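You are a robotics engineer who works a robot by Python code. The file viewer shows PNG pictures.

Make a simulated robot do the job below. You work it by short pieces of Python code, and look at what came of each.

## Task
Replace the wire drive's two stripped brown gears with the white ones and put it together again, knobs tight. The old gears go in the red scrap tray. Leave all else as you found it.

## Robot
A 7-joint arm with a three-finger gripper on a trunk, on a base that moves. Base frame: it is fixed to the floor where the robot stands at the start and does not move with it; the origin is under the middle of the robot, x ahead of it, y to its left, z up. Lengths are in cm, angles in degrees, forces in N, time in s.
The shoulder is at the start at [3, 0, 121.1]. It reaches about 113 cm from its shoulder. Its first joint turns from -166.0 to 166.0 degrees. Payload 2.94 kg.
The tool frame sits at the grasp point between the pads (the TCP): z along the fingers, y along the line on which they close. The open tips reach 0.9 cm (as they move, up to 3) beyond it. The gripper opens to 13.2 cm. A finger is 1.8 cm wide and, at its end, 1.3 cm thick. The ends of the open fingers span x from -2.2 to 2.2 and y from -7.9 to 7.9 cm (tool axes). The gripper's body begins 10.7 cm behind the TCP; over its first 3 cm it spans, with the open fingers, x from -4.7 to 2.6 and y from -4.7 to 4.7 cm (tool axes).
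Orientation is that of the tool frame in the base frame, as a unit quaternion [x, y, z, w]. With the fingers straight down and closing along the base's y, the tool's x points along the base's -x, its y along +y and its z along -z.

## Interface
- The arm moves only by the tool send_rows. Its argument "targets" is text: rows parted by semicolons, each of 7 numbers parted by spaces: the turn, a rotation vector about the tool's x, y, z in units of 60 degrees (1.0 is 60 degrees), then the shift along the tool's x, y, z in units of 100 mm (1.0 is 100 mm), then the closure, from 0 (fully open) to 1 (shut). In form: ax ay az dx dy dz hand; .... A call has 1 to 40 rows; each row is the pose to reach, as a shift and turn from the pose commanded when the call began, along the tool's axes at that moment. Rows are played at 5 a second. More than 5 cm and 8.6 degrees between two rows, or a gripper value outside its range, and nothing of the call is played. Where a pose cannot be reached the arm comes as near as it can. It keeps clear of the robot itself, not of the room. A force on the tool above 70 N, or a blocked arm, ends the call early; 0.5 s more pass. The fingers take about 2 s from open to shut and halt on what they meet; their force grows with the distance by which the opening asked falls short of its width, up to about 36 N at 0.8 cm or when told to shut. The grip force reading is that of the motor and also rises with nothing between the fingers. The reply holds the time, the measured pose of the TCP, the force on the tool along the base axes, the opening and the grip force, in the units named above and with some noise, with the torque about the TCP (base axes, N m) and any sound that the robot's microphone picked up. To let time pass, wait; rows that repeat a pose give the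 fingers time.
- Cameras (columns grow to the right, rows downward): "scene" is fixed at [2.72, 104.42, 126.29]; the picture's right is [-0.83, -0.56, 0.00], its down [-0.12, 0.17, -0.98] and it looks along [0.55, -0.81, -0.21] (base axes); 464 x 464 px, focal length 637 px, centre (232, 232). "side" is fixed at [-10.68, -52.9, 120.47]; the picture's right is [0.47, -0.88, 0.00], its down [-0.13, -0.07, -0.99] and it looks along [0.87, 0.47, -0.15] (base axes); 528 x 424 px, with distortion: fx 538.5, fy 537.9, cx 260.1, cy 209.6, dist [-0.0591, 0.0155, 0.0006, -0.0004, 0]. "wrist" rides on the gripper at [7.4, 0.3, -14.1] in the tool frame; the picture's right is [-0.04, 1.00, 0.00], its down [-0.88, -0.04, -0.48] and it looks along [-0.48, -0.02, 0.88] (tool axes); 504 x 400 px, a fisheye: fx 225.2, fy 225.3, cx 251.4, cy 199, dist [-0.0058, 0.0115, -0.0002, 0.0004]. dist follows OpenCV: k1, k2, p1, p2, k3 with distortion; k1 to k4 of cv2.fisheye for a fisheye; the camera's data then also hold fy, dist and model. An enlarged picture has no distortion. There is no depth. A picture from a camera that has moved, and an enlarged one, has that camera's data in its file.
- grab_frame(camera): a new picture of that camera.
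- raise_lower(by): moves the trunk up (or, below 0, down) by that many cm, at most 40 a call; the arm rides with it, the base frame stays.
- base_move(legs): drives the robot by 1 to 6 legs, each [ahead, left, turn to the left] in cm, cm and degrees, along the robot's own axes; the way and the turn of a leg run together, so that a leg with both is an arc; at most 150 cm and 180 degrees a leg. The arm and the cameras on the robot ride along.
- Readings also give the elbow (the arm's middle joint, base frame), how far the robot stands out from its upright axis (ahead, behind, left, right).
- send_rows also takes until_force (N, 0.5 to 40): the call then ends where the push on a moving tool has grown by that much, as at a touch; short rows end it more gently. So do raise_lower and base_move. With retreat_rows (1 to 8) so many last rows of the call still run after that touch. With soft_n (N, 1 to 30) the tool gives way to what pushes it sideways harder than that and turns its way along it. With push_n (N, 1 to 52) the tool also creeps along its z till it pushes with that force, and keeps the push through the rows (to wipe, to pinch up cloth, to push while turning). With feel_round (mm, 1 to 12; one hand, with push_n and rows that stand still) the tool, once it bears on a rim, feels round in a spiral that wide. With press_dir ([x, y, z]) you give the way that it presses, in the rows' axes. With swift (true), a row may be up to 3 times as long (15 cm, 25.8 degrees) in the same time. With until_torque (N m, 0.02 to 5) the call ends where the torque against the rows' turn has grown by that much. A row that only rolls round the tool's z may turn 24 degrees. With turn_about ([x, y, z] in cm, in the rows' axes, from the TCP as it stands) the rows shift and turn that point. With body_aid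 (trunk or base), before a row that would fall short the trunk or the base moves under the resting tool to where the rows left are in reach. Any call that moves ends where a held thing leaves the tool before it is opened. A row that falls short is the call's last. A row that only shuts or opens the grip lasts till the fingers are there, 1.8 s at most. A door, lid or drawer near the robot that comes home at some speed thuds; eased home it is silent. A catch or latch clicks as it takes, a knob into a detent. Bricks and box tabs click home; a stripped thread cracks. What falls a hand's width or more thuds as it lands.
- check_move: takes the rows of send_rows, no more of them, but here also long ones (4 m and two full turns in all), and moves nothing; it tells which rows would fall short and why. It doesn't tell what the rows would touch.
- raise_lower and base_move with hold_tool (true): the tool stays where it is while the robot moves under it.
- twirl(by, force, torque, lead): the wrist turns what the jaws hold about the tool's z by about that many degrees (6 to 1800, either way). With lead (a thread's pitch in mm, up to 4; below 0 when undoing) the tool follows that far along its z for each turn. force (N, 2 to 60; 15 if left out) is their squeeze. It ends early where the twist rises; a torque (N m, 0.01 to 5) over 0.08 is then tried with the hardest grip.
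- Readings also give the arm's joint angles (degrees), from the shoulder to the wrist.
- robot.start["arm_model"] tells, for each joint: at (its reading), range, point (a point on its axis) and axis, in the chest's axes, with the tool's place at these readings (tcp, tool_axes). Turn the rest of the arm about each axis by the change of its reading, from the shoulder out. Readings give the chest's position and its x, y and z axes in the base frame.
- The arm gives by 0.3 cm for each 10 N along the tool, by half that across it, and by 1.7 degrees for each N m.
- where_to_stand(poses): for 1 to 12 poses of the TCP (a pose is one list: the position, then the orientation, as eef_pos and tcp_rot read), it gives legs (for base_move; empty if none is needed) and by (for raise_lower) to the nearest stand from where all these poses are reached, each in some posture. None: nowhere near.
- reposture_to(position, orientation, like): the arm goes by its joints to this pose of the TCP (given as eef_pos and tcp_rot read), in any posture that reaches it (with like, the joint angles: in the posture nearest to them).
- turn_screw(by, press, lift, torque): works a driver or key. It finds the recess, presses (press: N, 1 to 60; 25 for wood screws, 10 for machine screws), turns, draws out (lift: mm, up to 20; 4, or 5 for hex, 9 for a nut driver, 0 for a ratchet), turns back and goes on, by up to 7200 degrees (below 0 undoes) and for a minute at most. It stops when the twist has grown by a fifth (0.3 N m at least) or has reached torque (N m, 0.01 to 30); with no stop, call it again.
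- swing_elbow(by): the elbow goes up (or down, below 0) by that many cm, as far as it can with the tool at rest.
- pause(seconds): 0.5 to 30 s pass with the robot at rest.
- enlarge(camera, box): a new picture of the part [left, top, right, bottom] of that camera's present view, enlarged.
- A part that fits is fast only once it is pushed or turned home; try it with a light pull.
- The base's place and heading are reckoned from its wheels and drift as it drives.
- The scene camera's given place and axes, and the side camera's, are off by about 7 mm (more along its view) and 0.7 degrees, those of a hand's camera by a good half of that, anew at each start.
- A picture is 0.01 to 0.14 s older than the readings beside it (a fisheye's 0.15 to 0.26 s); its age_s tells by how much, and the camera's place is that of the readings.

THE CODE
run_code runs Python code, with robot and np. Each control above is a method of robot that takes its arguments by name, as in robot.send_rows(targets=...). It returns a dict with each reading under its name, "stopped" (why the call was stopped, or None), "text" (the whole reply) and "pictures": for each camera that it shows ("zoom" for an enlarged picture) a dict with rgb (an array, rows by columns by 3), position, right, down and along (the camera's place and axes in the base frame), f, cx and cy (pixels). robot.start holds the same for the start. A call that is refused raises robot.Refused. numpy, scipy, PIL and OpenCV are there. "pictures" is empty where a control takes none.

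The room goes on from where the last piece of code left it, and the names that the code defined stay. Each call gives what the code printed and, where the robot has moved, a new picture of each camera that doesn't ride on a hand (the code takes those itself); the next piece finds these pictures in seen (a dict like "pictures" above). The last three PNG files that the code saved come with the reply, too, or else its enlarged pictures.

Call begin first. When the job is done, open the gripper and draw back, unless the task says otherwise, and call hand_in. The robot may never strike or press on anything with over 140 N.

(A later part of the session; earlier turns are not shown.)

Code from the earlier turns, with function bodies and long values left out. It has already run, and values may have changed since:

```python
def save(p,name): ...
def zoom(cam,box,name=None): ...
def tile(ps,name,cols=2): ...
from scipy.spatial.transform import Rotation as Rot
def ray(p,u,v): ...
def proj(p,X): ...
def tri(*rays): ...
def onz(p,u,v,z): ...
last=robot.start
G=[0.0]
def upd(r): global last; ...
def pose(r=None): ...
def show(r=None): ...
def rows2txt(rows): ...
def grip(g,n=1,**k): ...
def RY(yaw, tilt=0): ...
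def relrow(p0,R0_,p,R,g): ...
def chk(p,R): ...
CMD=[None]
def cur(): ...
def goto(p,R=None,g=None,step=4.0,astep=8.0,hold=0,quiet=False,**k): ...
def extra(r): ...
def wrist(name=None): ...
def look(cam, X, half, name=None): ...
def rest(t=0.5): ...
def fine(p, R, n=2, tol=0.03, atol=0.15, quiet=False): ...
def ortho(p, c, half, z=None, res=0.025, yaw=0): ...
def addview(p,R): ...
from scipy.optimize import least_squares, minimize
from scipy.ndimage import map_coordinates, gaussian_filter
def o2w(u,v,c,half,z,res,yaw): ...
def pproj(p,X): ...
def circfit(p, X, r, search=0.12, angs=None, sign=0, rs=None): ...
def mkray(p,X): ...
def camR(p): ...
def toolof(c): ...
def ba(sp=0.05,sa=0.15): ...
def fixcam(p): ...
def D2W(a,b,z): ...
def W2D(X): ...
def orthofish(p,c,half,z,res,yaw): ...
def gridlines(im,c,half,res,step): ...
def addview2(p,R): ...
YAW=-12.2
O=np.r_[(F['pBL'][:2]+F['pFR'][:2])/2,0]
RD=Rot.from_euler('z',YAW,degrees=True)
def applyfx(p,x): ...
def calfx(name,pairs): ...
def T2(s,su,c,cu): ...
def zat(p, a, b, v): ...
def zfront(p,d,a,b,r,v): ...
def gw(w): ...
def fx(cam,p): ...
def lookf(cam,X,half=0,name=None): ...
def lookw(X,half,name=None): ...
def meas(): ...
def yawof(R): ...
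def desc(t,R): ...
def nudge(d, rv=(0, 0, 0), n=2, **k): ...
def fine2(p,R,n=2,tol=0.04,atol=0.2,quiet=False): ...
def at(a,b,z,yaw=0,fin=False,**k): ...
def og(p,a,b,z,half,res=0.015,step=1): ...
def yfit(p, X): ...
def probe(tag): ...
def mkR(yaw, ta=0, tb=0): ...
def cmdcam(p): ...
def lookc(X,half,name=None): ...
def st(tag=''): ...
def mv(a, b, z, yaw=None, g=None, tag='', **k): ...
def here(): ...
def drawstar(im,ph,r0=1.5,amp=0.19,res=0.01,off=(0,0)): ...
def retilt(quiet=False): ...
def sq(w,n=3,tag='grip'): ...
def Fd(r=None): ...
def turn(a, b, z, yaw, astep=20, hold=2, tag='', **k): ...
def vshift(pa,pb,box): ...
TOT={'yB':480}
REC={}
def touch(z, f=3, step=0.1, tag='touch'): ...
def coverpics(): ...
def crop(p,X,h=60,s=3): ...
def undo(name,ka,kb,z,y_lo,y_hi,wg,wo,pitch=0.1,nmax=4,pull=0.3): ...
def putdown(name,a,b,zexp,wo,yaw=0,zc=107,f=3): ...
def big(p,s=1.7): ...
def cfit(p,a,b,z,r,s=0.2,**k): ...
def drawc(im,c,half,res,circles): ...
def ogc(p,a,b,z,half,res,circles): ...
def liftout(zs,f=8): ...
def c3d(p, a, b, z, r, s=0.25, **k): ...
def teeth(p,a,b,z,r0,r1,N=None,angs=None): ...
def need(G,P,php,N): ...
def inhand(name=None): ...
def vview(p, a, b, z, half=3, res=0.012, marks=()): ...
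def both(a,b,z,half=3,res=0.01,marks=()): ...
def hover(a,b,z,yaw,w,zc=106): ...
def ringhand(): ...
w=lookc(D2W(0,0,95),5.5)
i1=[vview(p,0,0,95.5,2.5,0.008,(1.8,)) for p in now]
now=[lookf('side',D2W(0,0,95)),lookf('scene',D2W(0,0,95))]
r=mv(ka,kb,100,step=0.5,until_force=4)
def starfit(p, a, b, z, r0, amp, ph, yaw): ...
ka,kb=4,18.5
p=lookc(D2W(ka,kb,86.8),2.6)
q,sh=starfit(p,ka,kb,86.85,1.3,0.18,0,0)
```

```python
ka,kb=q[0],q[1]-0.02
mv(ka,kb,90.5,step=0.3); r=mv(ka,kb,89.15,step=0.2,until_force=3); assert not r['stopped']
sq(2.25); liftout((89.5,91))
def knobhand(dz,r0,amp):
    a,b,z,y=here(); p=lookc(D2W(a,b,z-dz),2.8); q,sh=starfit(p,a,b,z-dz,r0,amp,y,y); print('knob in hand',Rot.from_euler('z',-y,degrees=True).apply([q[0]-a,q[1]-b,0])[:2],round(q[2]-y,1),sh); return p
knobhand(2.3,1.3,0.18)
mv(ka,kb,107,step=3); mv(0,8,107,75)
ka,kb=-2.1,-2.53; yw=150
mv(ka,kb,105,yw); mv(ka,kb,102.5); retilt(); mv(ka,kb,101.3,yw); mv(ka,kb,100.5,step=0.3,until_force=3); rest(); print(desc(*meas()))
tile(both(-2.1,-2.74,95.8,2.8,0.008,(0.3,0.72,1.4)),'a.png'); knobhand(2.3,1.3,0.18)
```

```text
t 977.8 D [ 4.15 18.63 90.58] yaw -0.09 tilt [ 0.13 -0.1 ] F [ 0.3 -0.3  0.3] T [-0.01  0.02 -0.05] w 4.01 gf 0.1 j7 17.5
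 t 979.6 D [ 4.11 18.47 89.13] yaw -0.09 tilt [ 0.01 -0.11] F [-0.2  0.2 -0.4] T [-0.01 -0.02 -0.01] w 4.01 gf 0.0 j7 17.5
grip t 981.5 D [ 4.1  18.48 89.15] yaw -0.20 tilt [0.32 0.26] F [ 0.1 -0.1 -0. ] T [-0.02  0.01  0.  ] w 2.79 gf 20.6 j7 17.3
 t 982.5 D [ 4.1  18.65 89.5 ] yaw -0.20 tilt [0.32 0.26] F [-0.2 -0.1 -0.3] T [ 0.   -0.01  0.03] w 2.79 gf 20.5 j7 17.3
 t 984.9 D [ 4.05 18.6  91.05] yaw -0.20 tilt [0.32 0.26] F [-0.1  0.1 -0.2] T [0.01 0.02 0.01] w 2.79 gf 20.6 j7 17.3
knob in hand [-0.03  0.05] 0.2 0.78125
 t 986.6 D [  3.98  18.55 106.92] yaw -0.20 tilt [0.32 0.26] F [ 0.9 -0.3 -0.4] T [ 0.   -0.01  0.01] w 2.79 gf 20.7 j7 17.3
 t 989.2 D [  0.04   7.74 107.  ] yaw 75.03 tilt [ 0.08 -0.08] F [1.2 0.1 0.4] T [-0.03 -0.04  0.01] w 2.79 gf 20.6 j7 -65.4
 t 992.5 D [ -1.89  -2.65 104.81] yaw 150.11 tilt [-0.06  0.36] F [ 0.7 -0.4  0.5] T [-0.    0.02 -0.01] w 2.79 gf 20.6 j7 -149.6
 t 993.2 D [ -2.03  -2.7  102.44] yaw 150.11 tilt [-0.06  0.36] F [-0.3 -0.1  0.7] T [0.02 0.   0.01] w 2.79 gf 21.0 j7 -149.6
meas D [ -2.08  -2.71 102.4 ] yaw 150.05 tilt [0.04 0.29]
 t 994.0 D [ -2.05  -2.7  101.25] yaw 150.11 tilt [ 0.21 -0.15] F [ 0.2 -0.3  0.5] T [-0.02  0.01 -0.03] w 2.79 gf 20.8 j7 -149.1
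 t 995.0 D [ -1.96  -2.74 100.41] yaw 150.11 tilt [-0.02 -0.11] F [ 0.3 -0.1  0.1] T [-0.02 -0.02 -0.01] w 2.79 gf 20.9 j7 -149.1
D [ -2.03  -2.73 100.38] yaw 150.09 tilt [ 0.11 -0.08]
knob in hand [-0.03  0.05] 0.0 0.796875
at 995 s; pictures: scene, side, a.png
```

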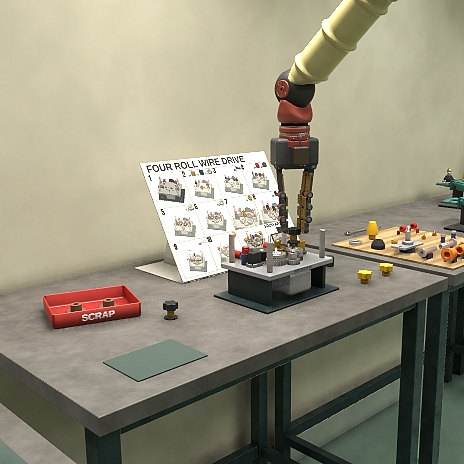

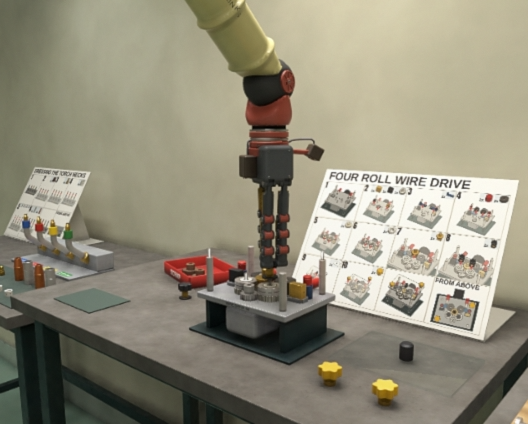

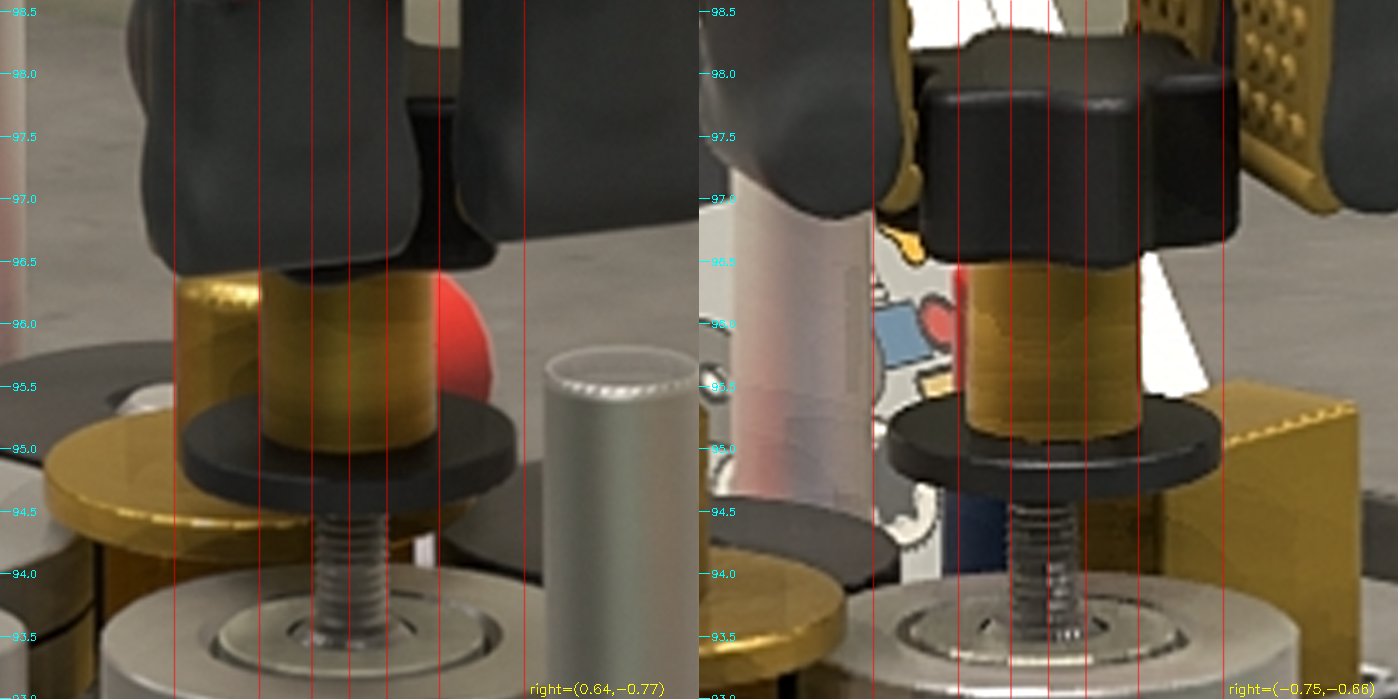

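```python
ka,kb=-2.03,-2.47
mv(ka,kb,100.4,step=0.1,until_force=3); rest()
i1=both(-2.1,-2.74,95.3,2.5,0.01,(0.3,0.72,1.35))
hit=touch(99.0,f=3); print(here())
tile(i1+both(-2.1,-2.74,95.3,2.5,0.01,(0.3,0.72,1.35)),'a.png')
```

```text
t 996.1 D [ -1.97  -2.66 100.37] yaw 150.11 tilt [-0.02 -0.11] F [-0.1 -0.4 -0.4] T [ 0.   -0.01 -0.02] w 2.79 gf 21.2 j7 -149.0
   >> stopped in row 9: the force on the tool changed by as much as was asked; the commanded pose now lies on the row's line, as far along as the tool got
touch t 999.6 D [-2.01 -2.69 99.61] yaw 150.11 tilt [ 0.1  -0.13] F [ 1.2 -0.2 -0.8] T [ 0.01 -0.02 -0.01] w 2.79 gf 20.6 j7 -149.0
(np.float64(-2.029999999999995), np.float64(-2.4699999999999998), np.float64(99.63040096396057), np.float64(150.0))
at 1000 s; pictures: scene, side, a.png
```

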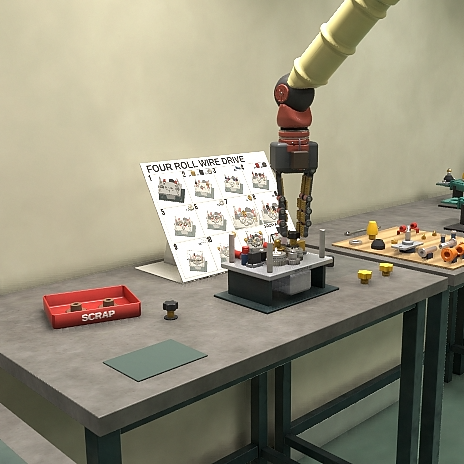

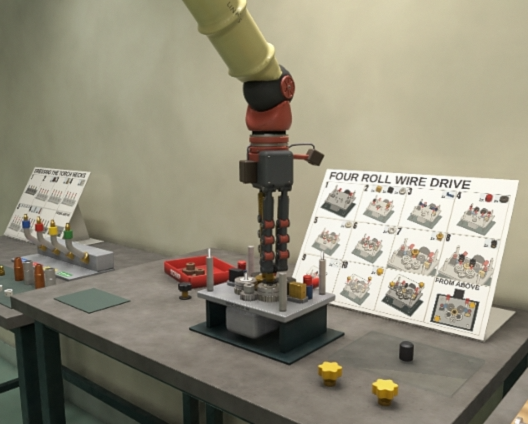

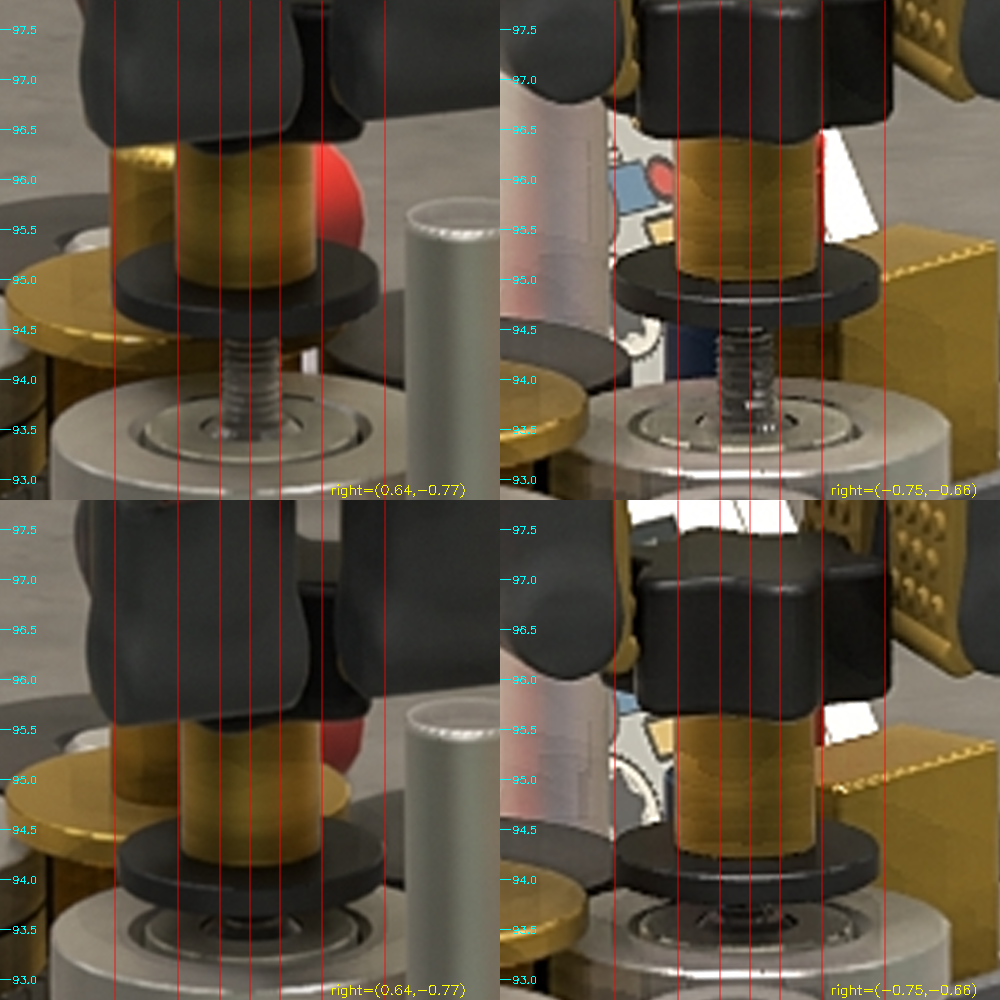

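```python
ka,kb=-2.01,-2.49; z=99.45
mv(ka,kb,z,hold=3,tag='push')
z-=0.083; r=turn(ka,kb,z,-150,astep=10,until_torque=0.15,tag='stroke')
TOT['kR_in']=150-here()[3]
if not r['stopped']:
    mv(ka,kb,z+0.45,hold=4,tag='pull'); f=Fd()[2]; mv(ka,kb,z+0.12,hold=3,tag='relax')
tile(both(-2.1,-2.74,95.3,2.5,0.01,(0.3,0.72,1.35)),'a.png')
```

```text
push t 1000.4 D [-2.01 -2.69 99.61] yaw 150.11 tilt [ 0.1  -0.13] F [ 0.6 -0.1  3.4] T [-0.03 -0.02  0.03] w 2.79 gf 20.3 j7 -149.0
stroke t 1006.9 D [-1.87 -2.55 99.55] yaw -149.86 tilt [-0.4   0.09] F [-1.9  0.9  4.7] T [0.06 0.   0.07] w 2.79 gf 20.8 j7 150.8
pull t 1008.0 D [-1.86 -2.56 99.55] yaw -149.97 tilt [-0.4   0.09] F [-1.1  1.5 -5.3] T [ 0.06 -0.02  0.01] w 2.79 gf 20.5 j7 150.8
relax t 1008.9 D [-1.85 -2.56 99.55] yaw -149.97 tilt [-0.4   0.09] F [-2.5  1.7 -0.2] T [0.06 0.07 0.05] w 2.79 gf 20.3 j7 150.8
at 1009 s; pictures: scene, side, a.png
```

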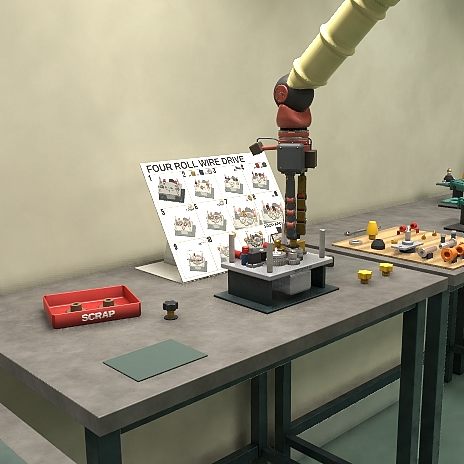

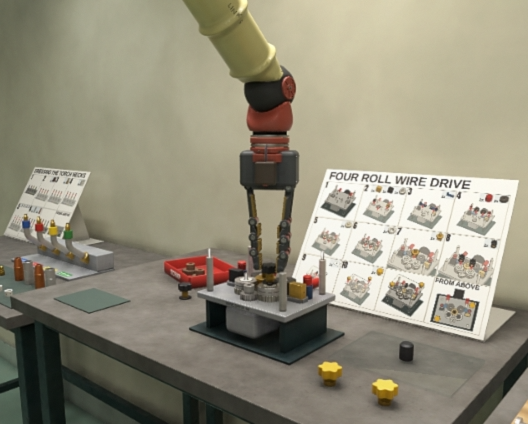

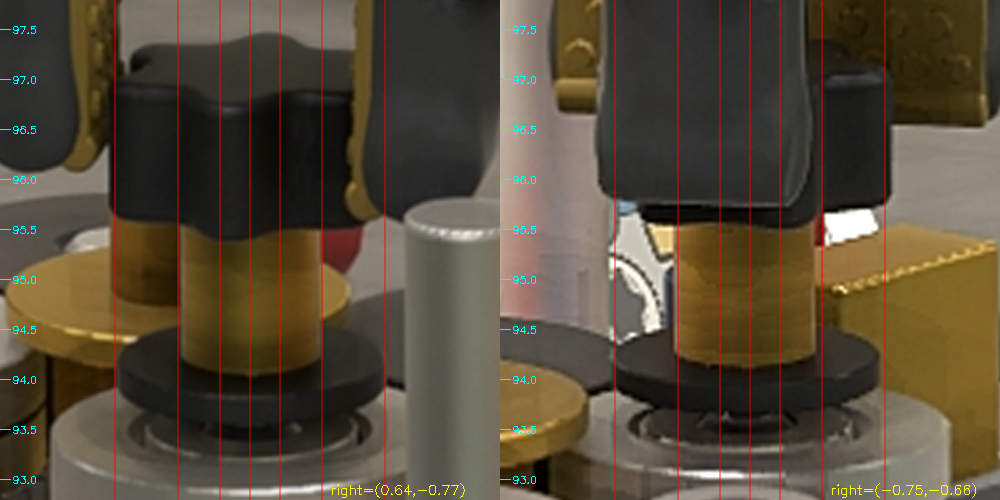

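```python
def Tz(n=3):
    v=[]
    for i in range(n): v.append(rest(0.5)['torque'][2])
    return round(float(np.mean(v)),3)
def screwin(name,ka,kb,z,y_hi,y_lo,wg,wo,nmax=6,pitch=0.1,tq=0.13):
    for i in range(nmax):
        sq(wo,1,'open')
        if turn(ka,kb,z,y_hi,astep=16,tag='back',until_torque=0.2)['stopped']: return None,z
        sq(wg,1)
        r=turn(ka,kb,z-pitch*(y_hi-y_lo)/360,y_lo,tag='stroke',astep=8,until_torque=tq)
        z=here()[2]; TOT[name]+=y_hi-here()[3]
        if r['stopped']: print('rise after',TOT[name],'at yaw',here()[3],'Tz',Tz()); return True,z
    return False,z
ka,kb=-2.05,-2.47
done,z=screwin('kR_in',ka,kb,99.45,150,-150,2.25,3.5)
tile(both(-2.1,-2.74,95.3,2.5,0.01,(0.3,0.72,1.35)),'a.png')
```

```text
open t 1010.5 D [-1.82 -2.66 99.47] yaw -149.97 tilt [-0.13 -0.3 ] F [ 0.2 -0.1 -0.1] T [ 0.    0.03 -0.01] w 3.44 gf 0.0 j7 151.3
back t 1014.8 D [-1.91 -2.64 99.43] yaw 150.36 tilt [-0.03 -0.23] F [-0.3  0.   0.3] T [ 0.01 -0.02 -0.02] w 3.44 gf 0.0 j7 -149.4
grip t 1016.4 D [-1.93 -2.59 99.41] yaw 149.75 tilt [-0.26 -0.19] F [-0.9  1.2  0. ] T [-0.    0.02 -0.03] w 2.76 gf 21.1 j7 -148.8
stroke t 1024.5 D [-2.13 -2.71 99.34] yaw -149.97 tilt [-0.17 -0.19] F [-2.8 -1.2  0.2] T [-0.08  0.01  0.04] w 2.76 gf 20.7 j7 151.0
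open t 1026.3 D [-1.9  -2.74 99.33] yaw -149.97 tilt [0. 0.] F [ 0.5  0.4 -0. ] T [ 0.02  0.   -0.03] w 3.47 gf 0.0 j7 150.9
back t 1030.7 D [-1.92 -2.51 99.28] yaw 150.11 tilt [ 0.06 -0.36] F [ 0.3 -0.1  0.3] T [ 0.    0.04 -0.02] w 3.47 gf 0.1 j7 -148.9
grip t 1032.3 D [-1.93 -2.48 99.3 ] yaw 150.00 tilt [-0.05 -0.34] F [0.1 0.3 0.2] T [ 0.02 -0.05 -0.02] w 2.78 gf 18.6 j7 -148.8
stroke t 1040.4 D [-1.95 -2.66 99.22] yaw -150.08 tilt [-0.13 -0.3 ] F [-3.1 -1.   0.8] T [-0.1   0.02  0.07] w 2.78 gf 18.4 j7 151.5
open t 1041.8 D [-1.94 -2.59 99.21] yaw -149.97 tilt [-0.07 -0.15] F [-0.   0.3  0.4] T [0.01 0.01 0.  ] w 3.47 gf 0.0 j7 151.1
back t 1046.1 D [-1.95 -2.6  99.24] yaw 150.36 tilt [-0.05 -0.34] F [-0.  -0.3  0.2] T [-0.01 -0.   -0.01] w 3.47 gf 0.0 j7 -149.1
grip t 1047.9 D [-1.89 -2.57 99.29] yaw 149.75 tilt [0.26 0.19] F [ 0.8 -0.2  0.1] T [-0.   -0.04  0.02] w 2.77 gf 20.6 j7 -149.1
stroke t 1055.9 D [-1.93 -2.56 99.25] yaw -150.08 tilt [0.07 0.15] F [ 0.6 -0.4  0.2] T [ 0.   -0.05 -0.01] w 2.77 gf 20.5 j7 150.7
open t 1057.3 D [-1.95 -2.56 99.28] yaw -150.08 tilt [0.07 0.15] F [-0.1  0.3 -0.1] T [-0.    0.01  0.02] w 3.47 gf 0.1 j7 150.7
back t 1061.6 D [-1.9  -2.51 99.3 ] yaw 150.26 tilt [ 0.17 -0.37] F [ 0.2  0.  -0.5] T [-0.01 -0.02  0.04] w 3.47 gf 0.0 j7 -148.9
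grip t 1063.2 D [-1.99 -2.67 99.  ] yaw 150.26 tilt [ 0.17 -0.37] F [ 0.6 -0.1 -0.1] T [-0.01 -0.06  0.04] w 2.8 gf 20.0 j7 -149.0
stroke t 1069.8 D [-1.98 -2.71 99.  ] yaw -79.74 tilt [-0.22 -0.13] F [-1.2 -0.6 -0.2] T [-0.04 -0.02 -0.19] w 2.8 gf 20.0 j7 81.0
   >> stopped in row 31: the torque grew by the amount asked; the commanded pose is now the measured one
rise after 1429.7449697838917 at yaw -79.74496978389169 Tz -0.193
at 1071 s; pictures: scene, side, a.png
```

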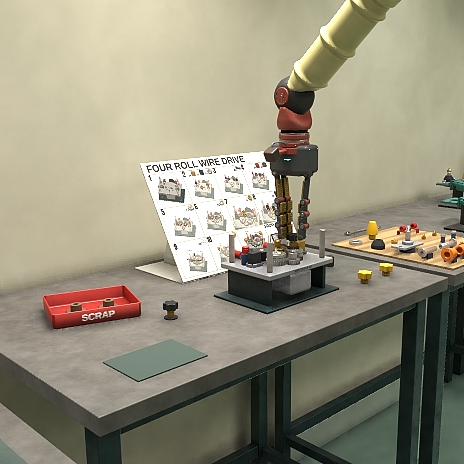

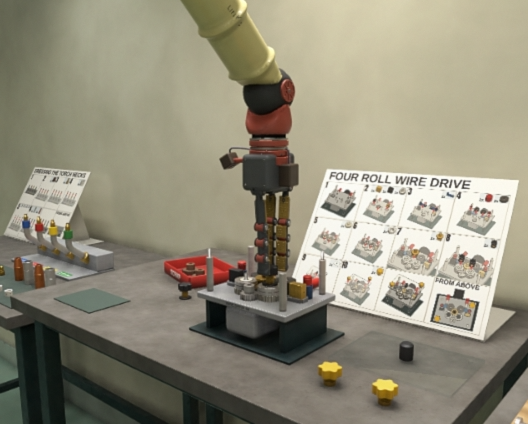

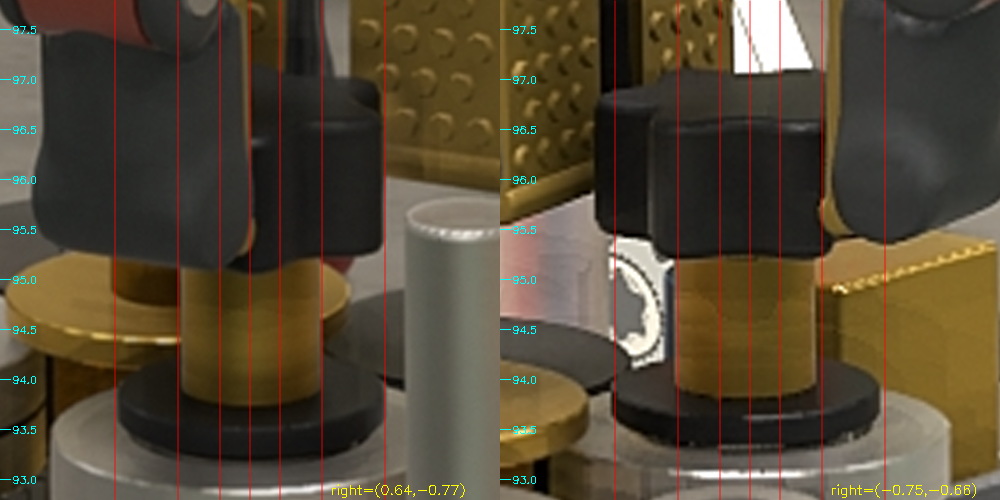

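```python
def tighten(target,wg,step=3,nmax=25):
    sq(wg,1); a,b,z,y=here(); log=[]
    for i in range(nmax):
        y-=step
        if y<-158: print('wrist range'); return False
        p0,Rc=cur(); r=upd(robot.send_rows(targets=rows2txt([[0,0,step/60,0,0,0,G[0]]]*3))); CMD[0]=(p0,Rc*Rot.from_euler('z',step,degrees=True)); extra(r)
        t=Tz(3); ym=(yawof(pose()[1])-YAW+180)%360-180; print('cmd %.1f meas %.1f Tz %.3f w %.2f F %s'%(y,ym,t,last['grip_width'],Fd().round(1)))
        if t>=target or r['stopped']: return True
    return False
tighten(0.36,1.9)
save(lookc(D2W(ka,kb,96.7),3.5),'a.png')
```

```text
grip t 1072.4 D [-1.99 -2.71 99.  ] yaw -79.58 tilt [0. 0.] F [ 0.8 -0.   0.1] T [-0.02 -0.06 -0.14] w 2.8 gf 34.5 j7 80.5
cmd -82.7 meas -81.9 Tz 0.190 w 2.80 F [ 1.3 -0.  -0.3]
cmd -85.7 meas -85.1 Tz 0.220 w 2.80 F [ 2.  -0.2  0.3]
cmd -88.7 meas -87.9 Tz 0.220 w 2.80 F [ 1.2 -0.4 -0.2]
cmd -91.7 meas -91.2 Tz 0.200 w 2.80 F [ 1.1 -0.5  0.1]
cmd -94.7 meas -93.4 Tz 0.510 w 2.80 F [ 1.3 -0.4  0. ]
at 1083 s; pictures: scene, side, a.png
```

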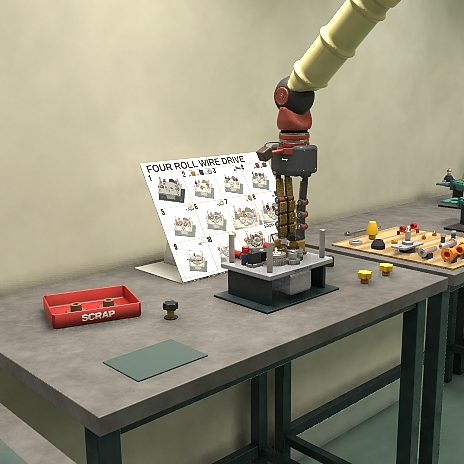

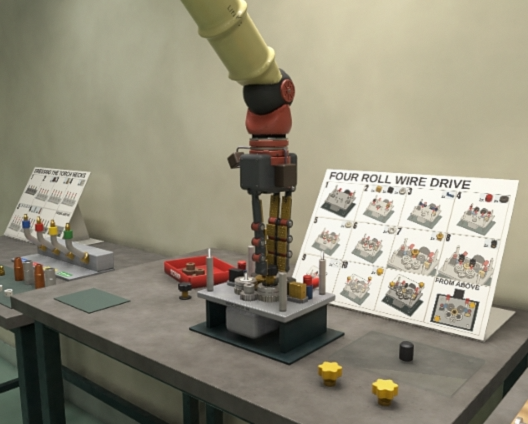

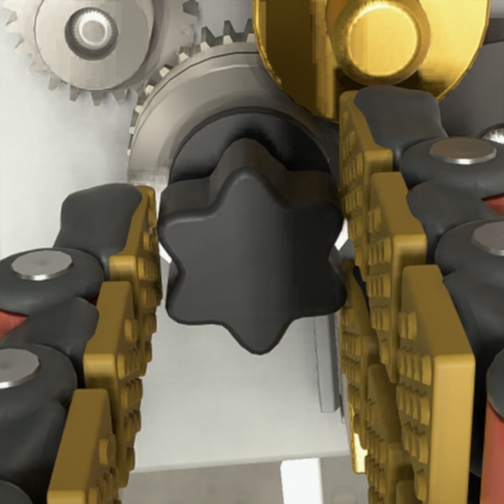

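```python
sq(3.6,1,'open'); a,b,z,y=here(); r=mv(a,b,101,step=0.5,until_force=4); assert not r['stopped']
def resync(n=3):
    # re-estimate the commanded pose from several readings at slightly different heights
    E=[];Rs=[]
    for i in range(n):
        a,b,z,y=here(); mv(a,b,z+0.6,hold=1); t,R=meas(); p,Rc=cur(); E.append(t-p); Rs.append((R*Rc.inv()).as_rotvec())
    p,Rc=cur(); e=np.mean(E,0)+RD.apply([0.0,0.1,0]); CMD[0]=(p+e,Rot.from_rotvec(np.mean(Rs,0))*Rc); print('resync',RD.inv().apply(e),np.degrees(np.mean(Rs,0)))
resync()
ka,kb=4,26.2
hover(ka,kb,90.7,0,4.0)
p=lookc(D2W(ka,kb,86.8),2.6); q,sh=starfit(p,ka,kb,86.85,1.3,0.18,0,0); print(desc(*p['tool']),q,sh)
tile([drawstar(og(p,ka,kb,86.85,2.5,0.01),q[2],1.3,0.18,0.01,(q[0]-ka,q[1]-kb)),lookf('side',D2W(0,0,94))],'a.png',2)
```

```text
open t 1084.8 D [-2.   -2.7  99.03] yaw -94.38 tilt [-0.15 -0.17] F [ 0.1  0.3 -0.2] T [ 0.01 -0.02  0.01] w 3.56 gf 0.0 j7 95.5
 t 1086.1 D [ -2.09  -2.7  100.88] yaw -94.38 tilt [-0.15 -0.17] F [ 0.2 -0.5  0.1] T [-0.03 -0.02  0.02] w 3.56 gf 0.1 j7 95.5
 t 1086.7 D [ -2.09  -2.78 101.5 ] yaw -94.38 tilt [-0.15 -0.17] F [-0.1  0.4 -0.8] T [ 0.   -0.02 -0.01] w 3.56 gf 0.0 j7 95.5
 t 1087.3 D [ -2.07  -2.57 102.13] yaw -94.38 tilt [-0.15 -0.17] F [0.  0.3 1.1] T [-0.01 -0.04 -0.01] w 3.56 gf 0.0 j7 95.5
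 t 1087.9 D [ -1.96  -2.72 102.74] yaw -94.38 tilt [-0.15 -0.17] F [-1.  -0.4 -0.1] T [-0.03 -0.01 -0.01] w 3.56 gf 0.0 j7 95.5
resync [-0.1  -0.05 -0.1 ] [-0.12  0.12  0.29]
 t 1088.7 D [ -1.97  -2.63 105.97] yaw -94.38 tilt [-0.15 -0.17] F [ 0.4 -0.2 -0.4] T [ 0.   -0.01  0.01] w 3.56 gf 0.1 j7 95.5
 t 1091.7 D [  4.04  26.27 106.16] yaw 0.27 tilt [ 0.04 -0.34] F [0.5 0.6 0.5] T [ 0.   -0.01  0.  ] w 3.98 gf 0.1 j7 22.7
 t 1093.6 D [ 4.26 26.11 93.28] yaw 0.27 tilt [-0.1  -0.13] F [ 0.3 -1.1  0.4] T [-0.01 -0.    0.02] w 3.98 gf 0.2 j7 22.5
 t 1094.4 D [ 4.14 26.06 91.83] yaw 0.27 tilt [ 0.01 -0.11] F [ 0.1 -0.4 -0.2] T [ 0.01  0.   -0.02] w 3.98 gf 0.0 j7 22.5
 t 1096.4 D [ 4.11 26.05 90.79] yaw 0.27 tilt [ 0.01 -0.11] F [-0.   0.1 -0.9] T [ 0.   -0.05  0.  ] w 3.98 gf 0.1 j7 22.6
D [ 4.07 26.12 90.77] yaw 0.18 tilt [ 0.06 -0.17] [ 3.94 26.03 -0.6 ] 0.84375
at 1097 s; pictures: scene, side, a.png
```

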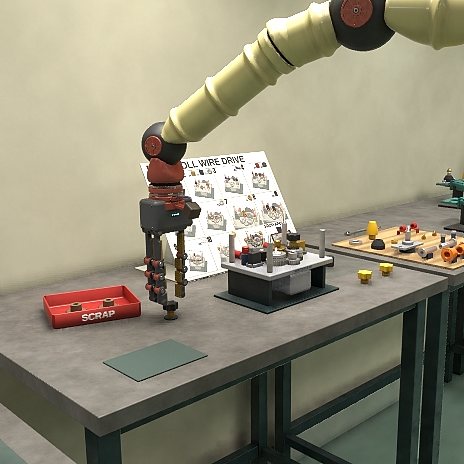

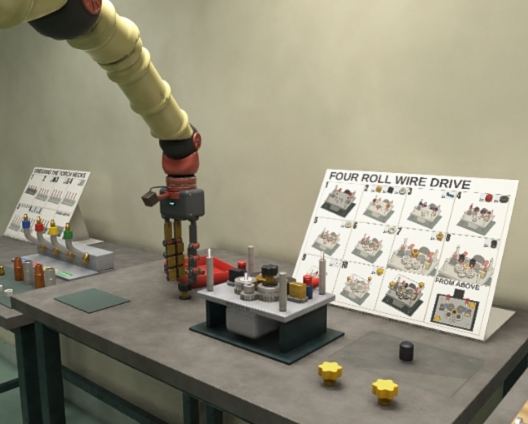

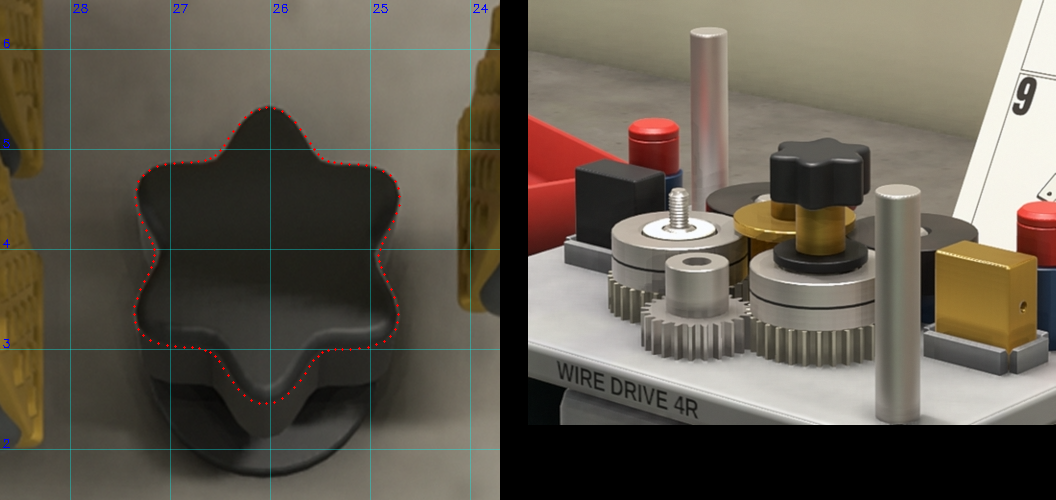

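```python
ka,kb=q[0],q[1]-0.02
mv(ka,kb,90.5,step=0.3); r=mv(ka,kb,89.12,step=0.2,until_force=3); assert not r['stopped']
sq(2.25); liftout((89.5,91)); knobhand(2.3,1.3,0.18)
mv(ka,kb,107,step=3); mv(0,12,107,75)
ka,kb=-2.1,2.88; yw=150
mv(ka,kb,106,yw); mv(ka,kb,102.5); retilt(); mv(ka,kb,101.3,yw); mv(ka,kb,100.45,step=0.3,until_force=3); rest(); print(desc(*meas()))
tile(both(-2.1,2.72,95.8,2.8,0.008,(0.3,0.72,1.35)),'a.png'); knobhand(2.3,1.3,0.18)
```

```text
t 1097.4 D [ 4.17 25.84 90.41] yaw 0.27 tilt [ 0.01 -0.11] F [ 0.2  0.  -0.2] T [ 0.   -0.01  0.01] w 3.98 gf 0.1 j7 22.4
 t 1099.3 D [ 4.04 25.88 89.11] yaw 0.27 tilt [-0.1  -0.13] F [ 0.1 -0.5 -0.7] T [ 0.02 -0.03  0.03] w 3.98 gf 0.1 j7 22.5
grip t 1101.3 D [ 4.   25.86 89.11] yaw 0.27 tilt [0.23 0.02] F [0.2 0.1 0.4] T [0.01 0.03 0.  ] w 2.79 gf 20.7 j7 22.4
 t 1102.3 D [ 4.1  25.89 89.45] yaw 0.27 tilt [0.23 0.02] F [ 0.2 -0.1  0.2] T [0.   0.   0.02] w 2.79 gf 20.3 j7 22.4
 t 1104.5 D [ 4.01 25.96 91.09] yaw 0.27 tilt [0.23 0.02] F [ 0.1 -0.4 -0.5] T [-0.01  0.05  0.02] w 2.79 gf 20.6 j7 22.3
knob in hand [0.06 0.04] -0.9 0.859375
 t 1106.2 D [  4.03  25.9  107.05] yaw 0.27 tilt [0.23 0.02] F [ 0.4 -0.7 -0.3] T [0.   0.04 0.  ] w 2.79 gf 20.6 j7 22.3
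 t 1108.7 D [  0.01  11.9  106.96] yaw 75.13 tilt [ 0.24 -0.09] F [ 0.   0.3 -0.6] T [-0.03 -0.01  0.01] w 2.79 gf 20.7 j7 -62.0
 t 1111.7 D [ -2.01   2.75 105.93] yaw 149.75 tilt [-0.34  0.05] F [-0.2  1.  -0.1] T [-0.01  0.03  0.  ] w 2.79 gf 20.2 j7 -144.3
 t 1113.1 D [ -1.82   2.67 102.27] yaw 149.89 tilt [0. 0.] F [-0.7  0.1  0.6] T [-0.01  0.04  0.02] w 2.79 gf 20.5 j7 -144.3
meas D [ -1.92   2.61 102.29] yaw 149.76 tilt [0.07 0.07]
 t 1113.9 D [ -1.75   2.71 101.21] yaw 149.75 tilt [ 0.11 -0.02] F [ 0.2  1.1 -0.2] T [0.01 0.01 0.02] w 2.79 gf 20.4 j7 -144.3
 t 1115.8 D [ -1.79   2.76 100.42] yaw 149.75 tilt [ 0.11 -0.02] F [-0.3 -0.1  0.6] T [-0.01  0.01  0.  ] w 2.79 gf 20.9 j7 -144.2
D [ -2.01   2.82 100.52] yaw 149.75 tilt [0.18 0.03]
knob in hand [0.06 0.04] -1.0 0.875
at 1116 s; pictures: scene, side, a.png
```

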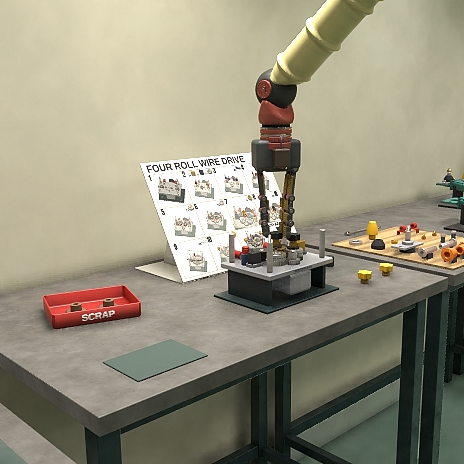

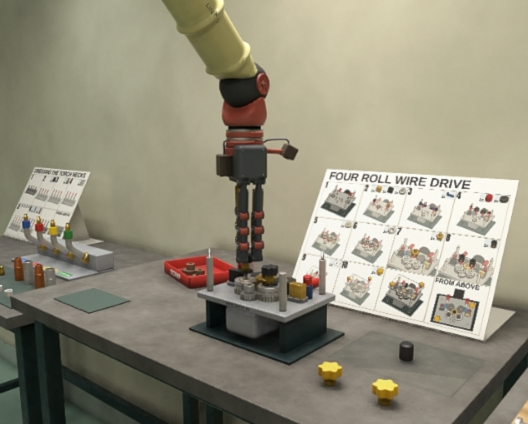

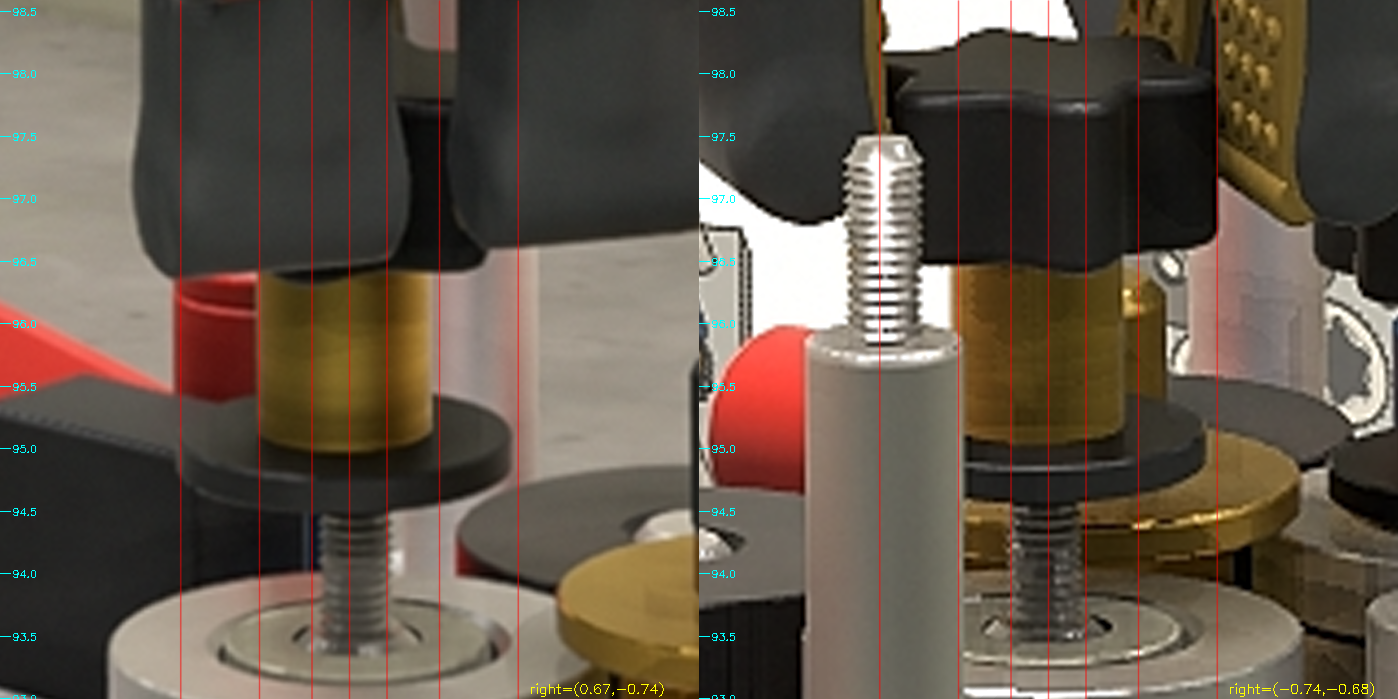

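```python
ka,kb=-2.09,2.77
mv(ka,kb,100.4,step=0.1,until_force=3); rest()
i1=both(-2.1,2.72,95.3,2.5,0.01,(0.3,0.72,1.35))
hit=touch(99.0,f=3); print(here()); z0=here()[2]
i2=both(-2.1,2.72,95.3,2.5,0.01,(0.3,0.72,1.35)); tile(i1+i2,'a.png')
assert 99.35<z0<99.8
z=z0-0.15; mv(ka,kb,z,hold=3,tag='push')
z-=0.083; r=turn(ka,kb,z,-150,astep=10,until_torque=0.15,tag='stroke')
TOT['kL_in']=150-here()[3]
if not r['stopped']:
    mv(ka,kb,z+0.45,hold=4,tag='pull'); f=Fd()[2]; mv(ka,kb,z+0.12,hold=3,tag='relax')
```

```text
t 1116.8 D [ -1.81   2.64 100.33] yaw 149.75 tilt [0. 0.] F [-0.6 -0.1 -0.5] T [ 0.04  0.01 -0.01] w 2.79 gf 20.5 j7 -144.3
   >> stopped in row 9: the force on the tool changed by as much as was asked; the commanded pose now lies on the row's line, as far along as the tool got
touch t 1120.3 D [-1.89  2.81 99.57] yaw 149.89 tilt [ 0.11 -0.02] F [ 1.8  0.8 -0.4] T [-0.03 -0.02 -0.02] w 2.79 gf 20.8 j7 -144.4
(np.float64(-2.090000000000004), np.float64(2.7700000000000005), np.float64(99.57410134145688), np.float64(150.0))
push t 1121.2 D [-1.89  2.81 99.57] yaw 149.89 tilt [ 0.11 -0.02] F [3.1 0.6 0.5] T [-0.04  0.01  0.02] w 2.79 gf 20.5 j7 -144.3
stroke t 1127.7 D [-1.96  2.71 99.43] yaw -150.08 tilt [-0.08  0.21] F [1.2 2.2 1.7] T [0.08 0.03 0.01] w 2.79 gf 19.8 j7 155.3
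pull t 1128.8 D [-1.96  2.72 99.43] yaw -150.08 tilt [-0.08  0.21] F [ 3.2  3.  -6.6] T [ 0.1  -0.09  0.  ] w 2.79 gf 20.3 j7 155.3
relax t 1129.7 D [-1.96  2.72 99.43] yaw -150.08 tilt [0.02 0.26] F [ 3.1  3.  -0.8] T [ 0.07 -0.07  0.  ] w 2.79 gf 20.7 j7 155.3
at 1130 s; pictures: scene, side, a.png
```

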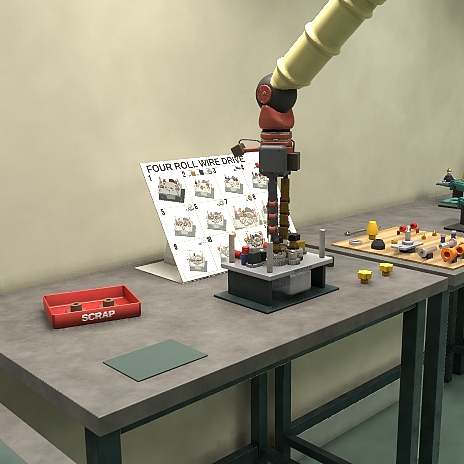

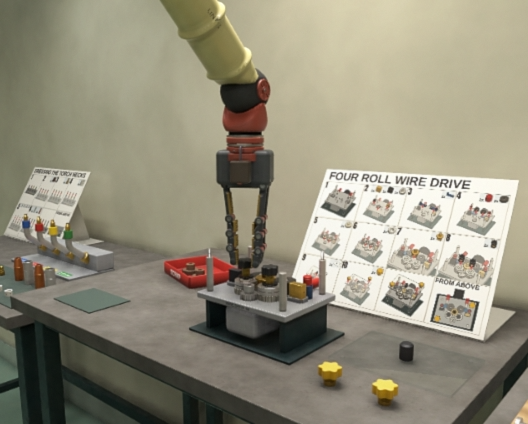

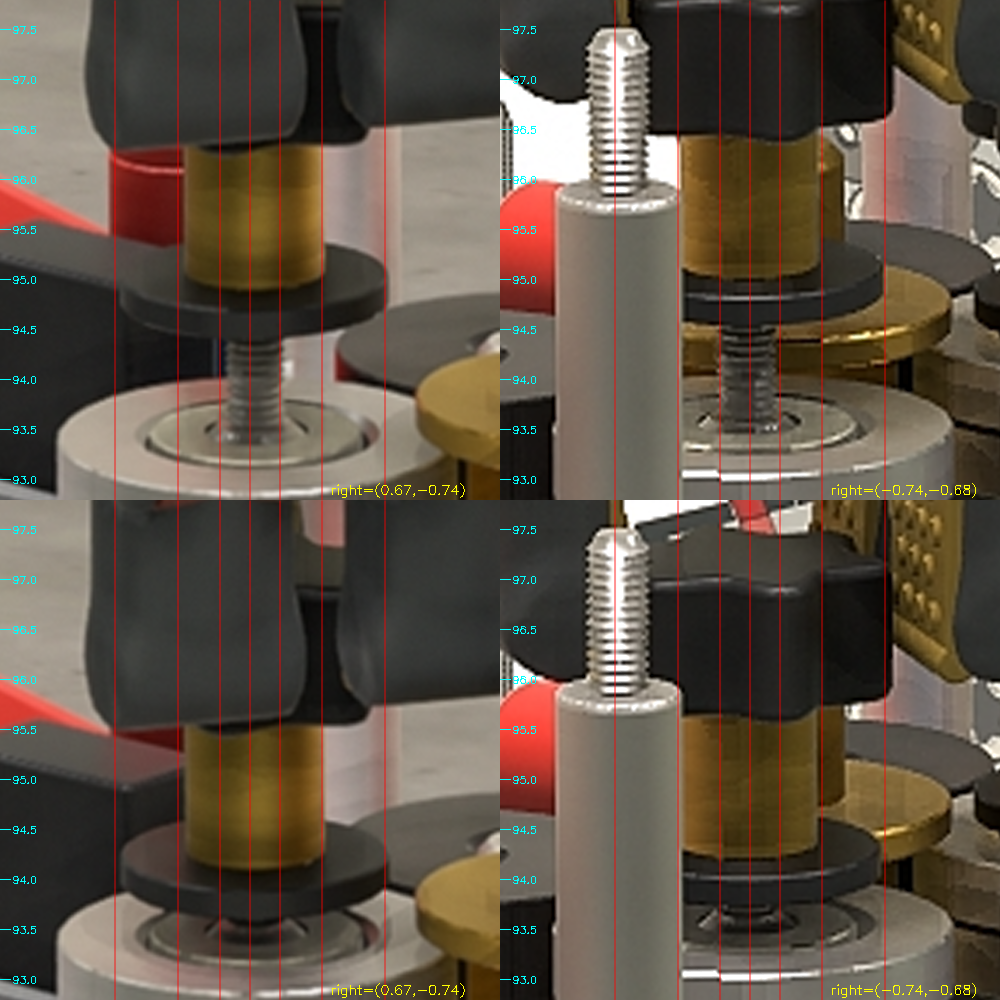

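```python
ka,kb=-2.05,2.82
done,z=screwin('kL_in',ka,kb,99.45,150,-150,2.25,3.5)
if done: tighten(0.38,1.9,step=2.5)
tile(both(-2.1,2.72,95.3,2.5,0.01,(0.3,0.72,1.35))+[lookc(D2W(ka,kb,96.7),3.5)],'a.png',3)
```

```text
open t 1131.3 D [-1.73  2.65 99.45] yaw -150.08 tilt [-0.08  0.21] F [-0.  -0.2 -0.2] T [-0.01 -0.    0.  ] w 3.48 gf 0.0 j7 155.3
back t 1135.6 D [-1.7   2.66 99.39] yaw 150.26 tilt [0.05 0.34] F [ 0.1 -0.1  0.2] T [ 0.03 -0.    0.02] w 3.48 gf 0.0 j7 -145.0
grip t 1137.2 D [-2.02  2.76 99.48] yaw 150.11 tilt [-0.19  0.26] F [-1.5  0.2  0.2] T [ 0.03  0.01 -0.01] w 2.78 gf 20.7 j7 -144.8
stroke t 1145.3 D [-1.96  2.76 99.33] yaw -150.08 tilt [-0.26  0.02] F [-3.5 -1.2 -0.1] T [0.04 0.15 0.02] w 2.78 gf 20.3 j7 155.7
open t 1147.0 D [-1.91  2.77 99.43] yaw -150.08 tilt [-0.02  0.36] F [ 0.2 -0.2  0.1] T [-0.01  0.02  0.01] w 3.48 gf 0.2 j7 155.3
back t 1151.3 D [-1.89  2.78 99.44] yaw 150.26 tilt [0.03 0.23] F [-0.1  0.1 -0.1] T [-0.02 -0.    0.02] w 3.48 gf 0.0 j7 -144.8
grip t 1152.9 D [-1.93  2.8  99.47] yaw 150.26 tilt [-0.1   0.13] F [-1.1 -0.   0.3] T [ 0.05  0.   -0.01] w 2.79 gf 20.4 j7 -144.8
stroke t 1161.0 D [-1.96  2.71 99.26] yaw -150.19 tilt [-0.3   0.13] F [-2.1  0.7  0.1] T [ 0.08 -0.02 -0.05] w 2.79 gf 20.3 j7 155.6
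open t 1162.5 D [-1.83  2.77 99.42] yaw -149.74 tilt [-0.3   0.13] F [-0.3 -0.4 -0.2] T [0.01 0.01 0.01] w 3.49 gf 0.0 j7 155.1
back t 1166.7 D [-1.77  2.77 99.41] yaw 150.26 tilt [-0.23  0.03] F [-0.1  0.3 -0.1] T [-0.    0.01  0.  ] w 3.49 gf 0.0 j7 -144.6
grip t 1168.3 D [-1.81  2.76 99.41] yaw 150.26 tilt [-0.23  0.03] F [-1.   0.3  1.8] T [0.02 0.01 0.04] w 2.78 gf 20.8 j7 -144.9
stroke t 1176.4 D [-1.75  2.7  99.23] yaw -149.97 tilt [-0.12  0.32] F [-1.4  0.1  0. ] T [ 0.03 -0.04  0.  ] w 2.78 gf 19.9 j7 155.3
open t 1177.8 D [-1.78  2.76 99.17] yaw -149.97 tilt [-0.23  0.28] F [-0.6 -0.3  0.3] T [-0.04  0.03  0.01] w 3.47 gf 0.1 j7 155.2
back t 1182.2 D [-1.81  2.57 99.24] yaw 150.11 tilt [-0.24 -0.08] F [ 0.1  0.2 -0.3] T [0.03 0.01 0.  ] w 3.47 gf 0.0 j7 -144.7
grip t 1183.9 D [-1.87  2.79 99.22] yaw 150.11 tilt [-0.36 -0.06] F [-0.8  0.7 -0. ] T [0.01 0.03 0.02] w 2.81 gf 20.3 j7 -144.7
stroke t 1190.5 D [-1.93  2.69 99.  ] yaw -80.39 tilt [-0.32 -0.06] F [-1.8 -0.1 -1.2] T [-0.06 -0.   -0.16] w 2.81 gf 20.6 j7 85.9
   >> stopped in row 31: the torque grew by the amount asked; the commanded pose is now the measured one
rise after 1430.3928807523903 at yaw -80.39288075239038 Tz -0.19
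grip t 1193.2 D [-1.93  2.69 99.  ] yaw -80.23 tilt [-0.25  0.03] F [-2.2  0.2  0.2] T [ 0.    0.   -0.13] w 2.81 gf 34.3 j7 85.5
cmd -82.9 meas -82.1 Tz 0.223 w 2.81 F [-2.7  0.6 -0.1]
cmd -85.4 meas -84.5 Tz 0.190 w 2.81 F [-2.1 -0.   0.3]
cmd -87.9 meas -86.9 Tz 0.183 w 2.81 F [-2.   0.2 -0.2]
cmd -90.4 meas -89.7 Tz 0.210 w 2.81 F [-1.9  0.3 -0.1]
cmd -92.9 meas -91.8 Tz 0.210 w 2.81 F [-2.4 -0.2  0. ]
cmd -95.4 meas -93.9 Tz 0.503 w 2.81 F [ 0.7 -2.4  0.1]
at 1206 s; pictures: scene, side, a.png
```

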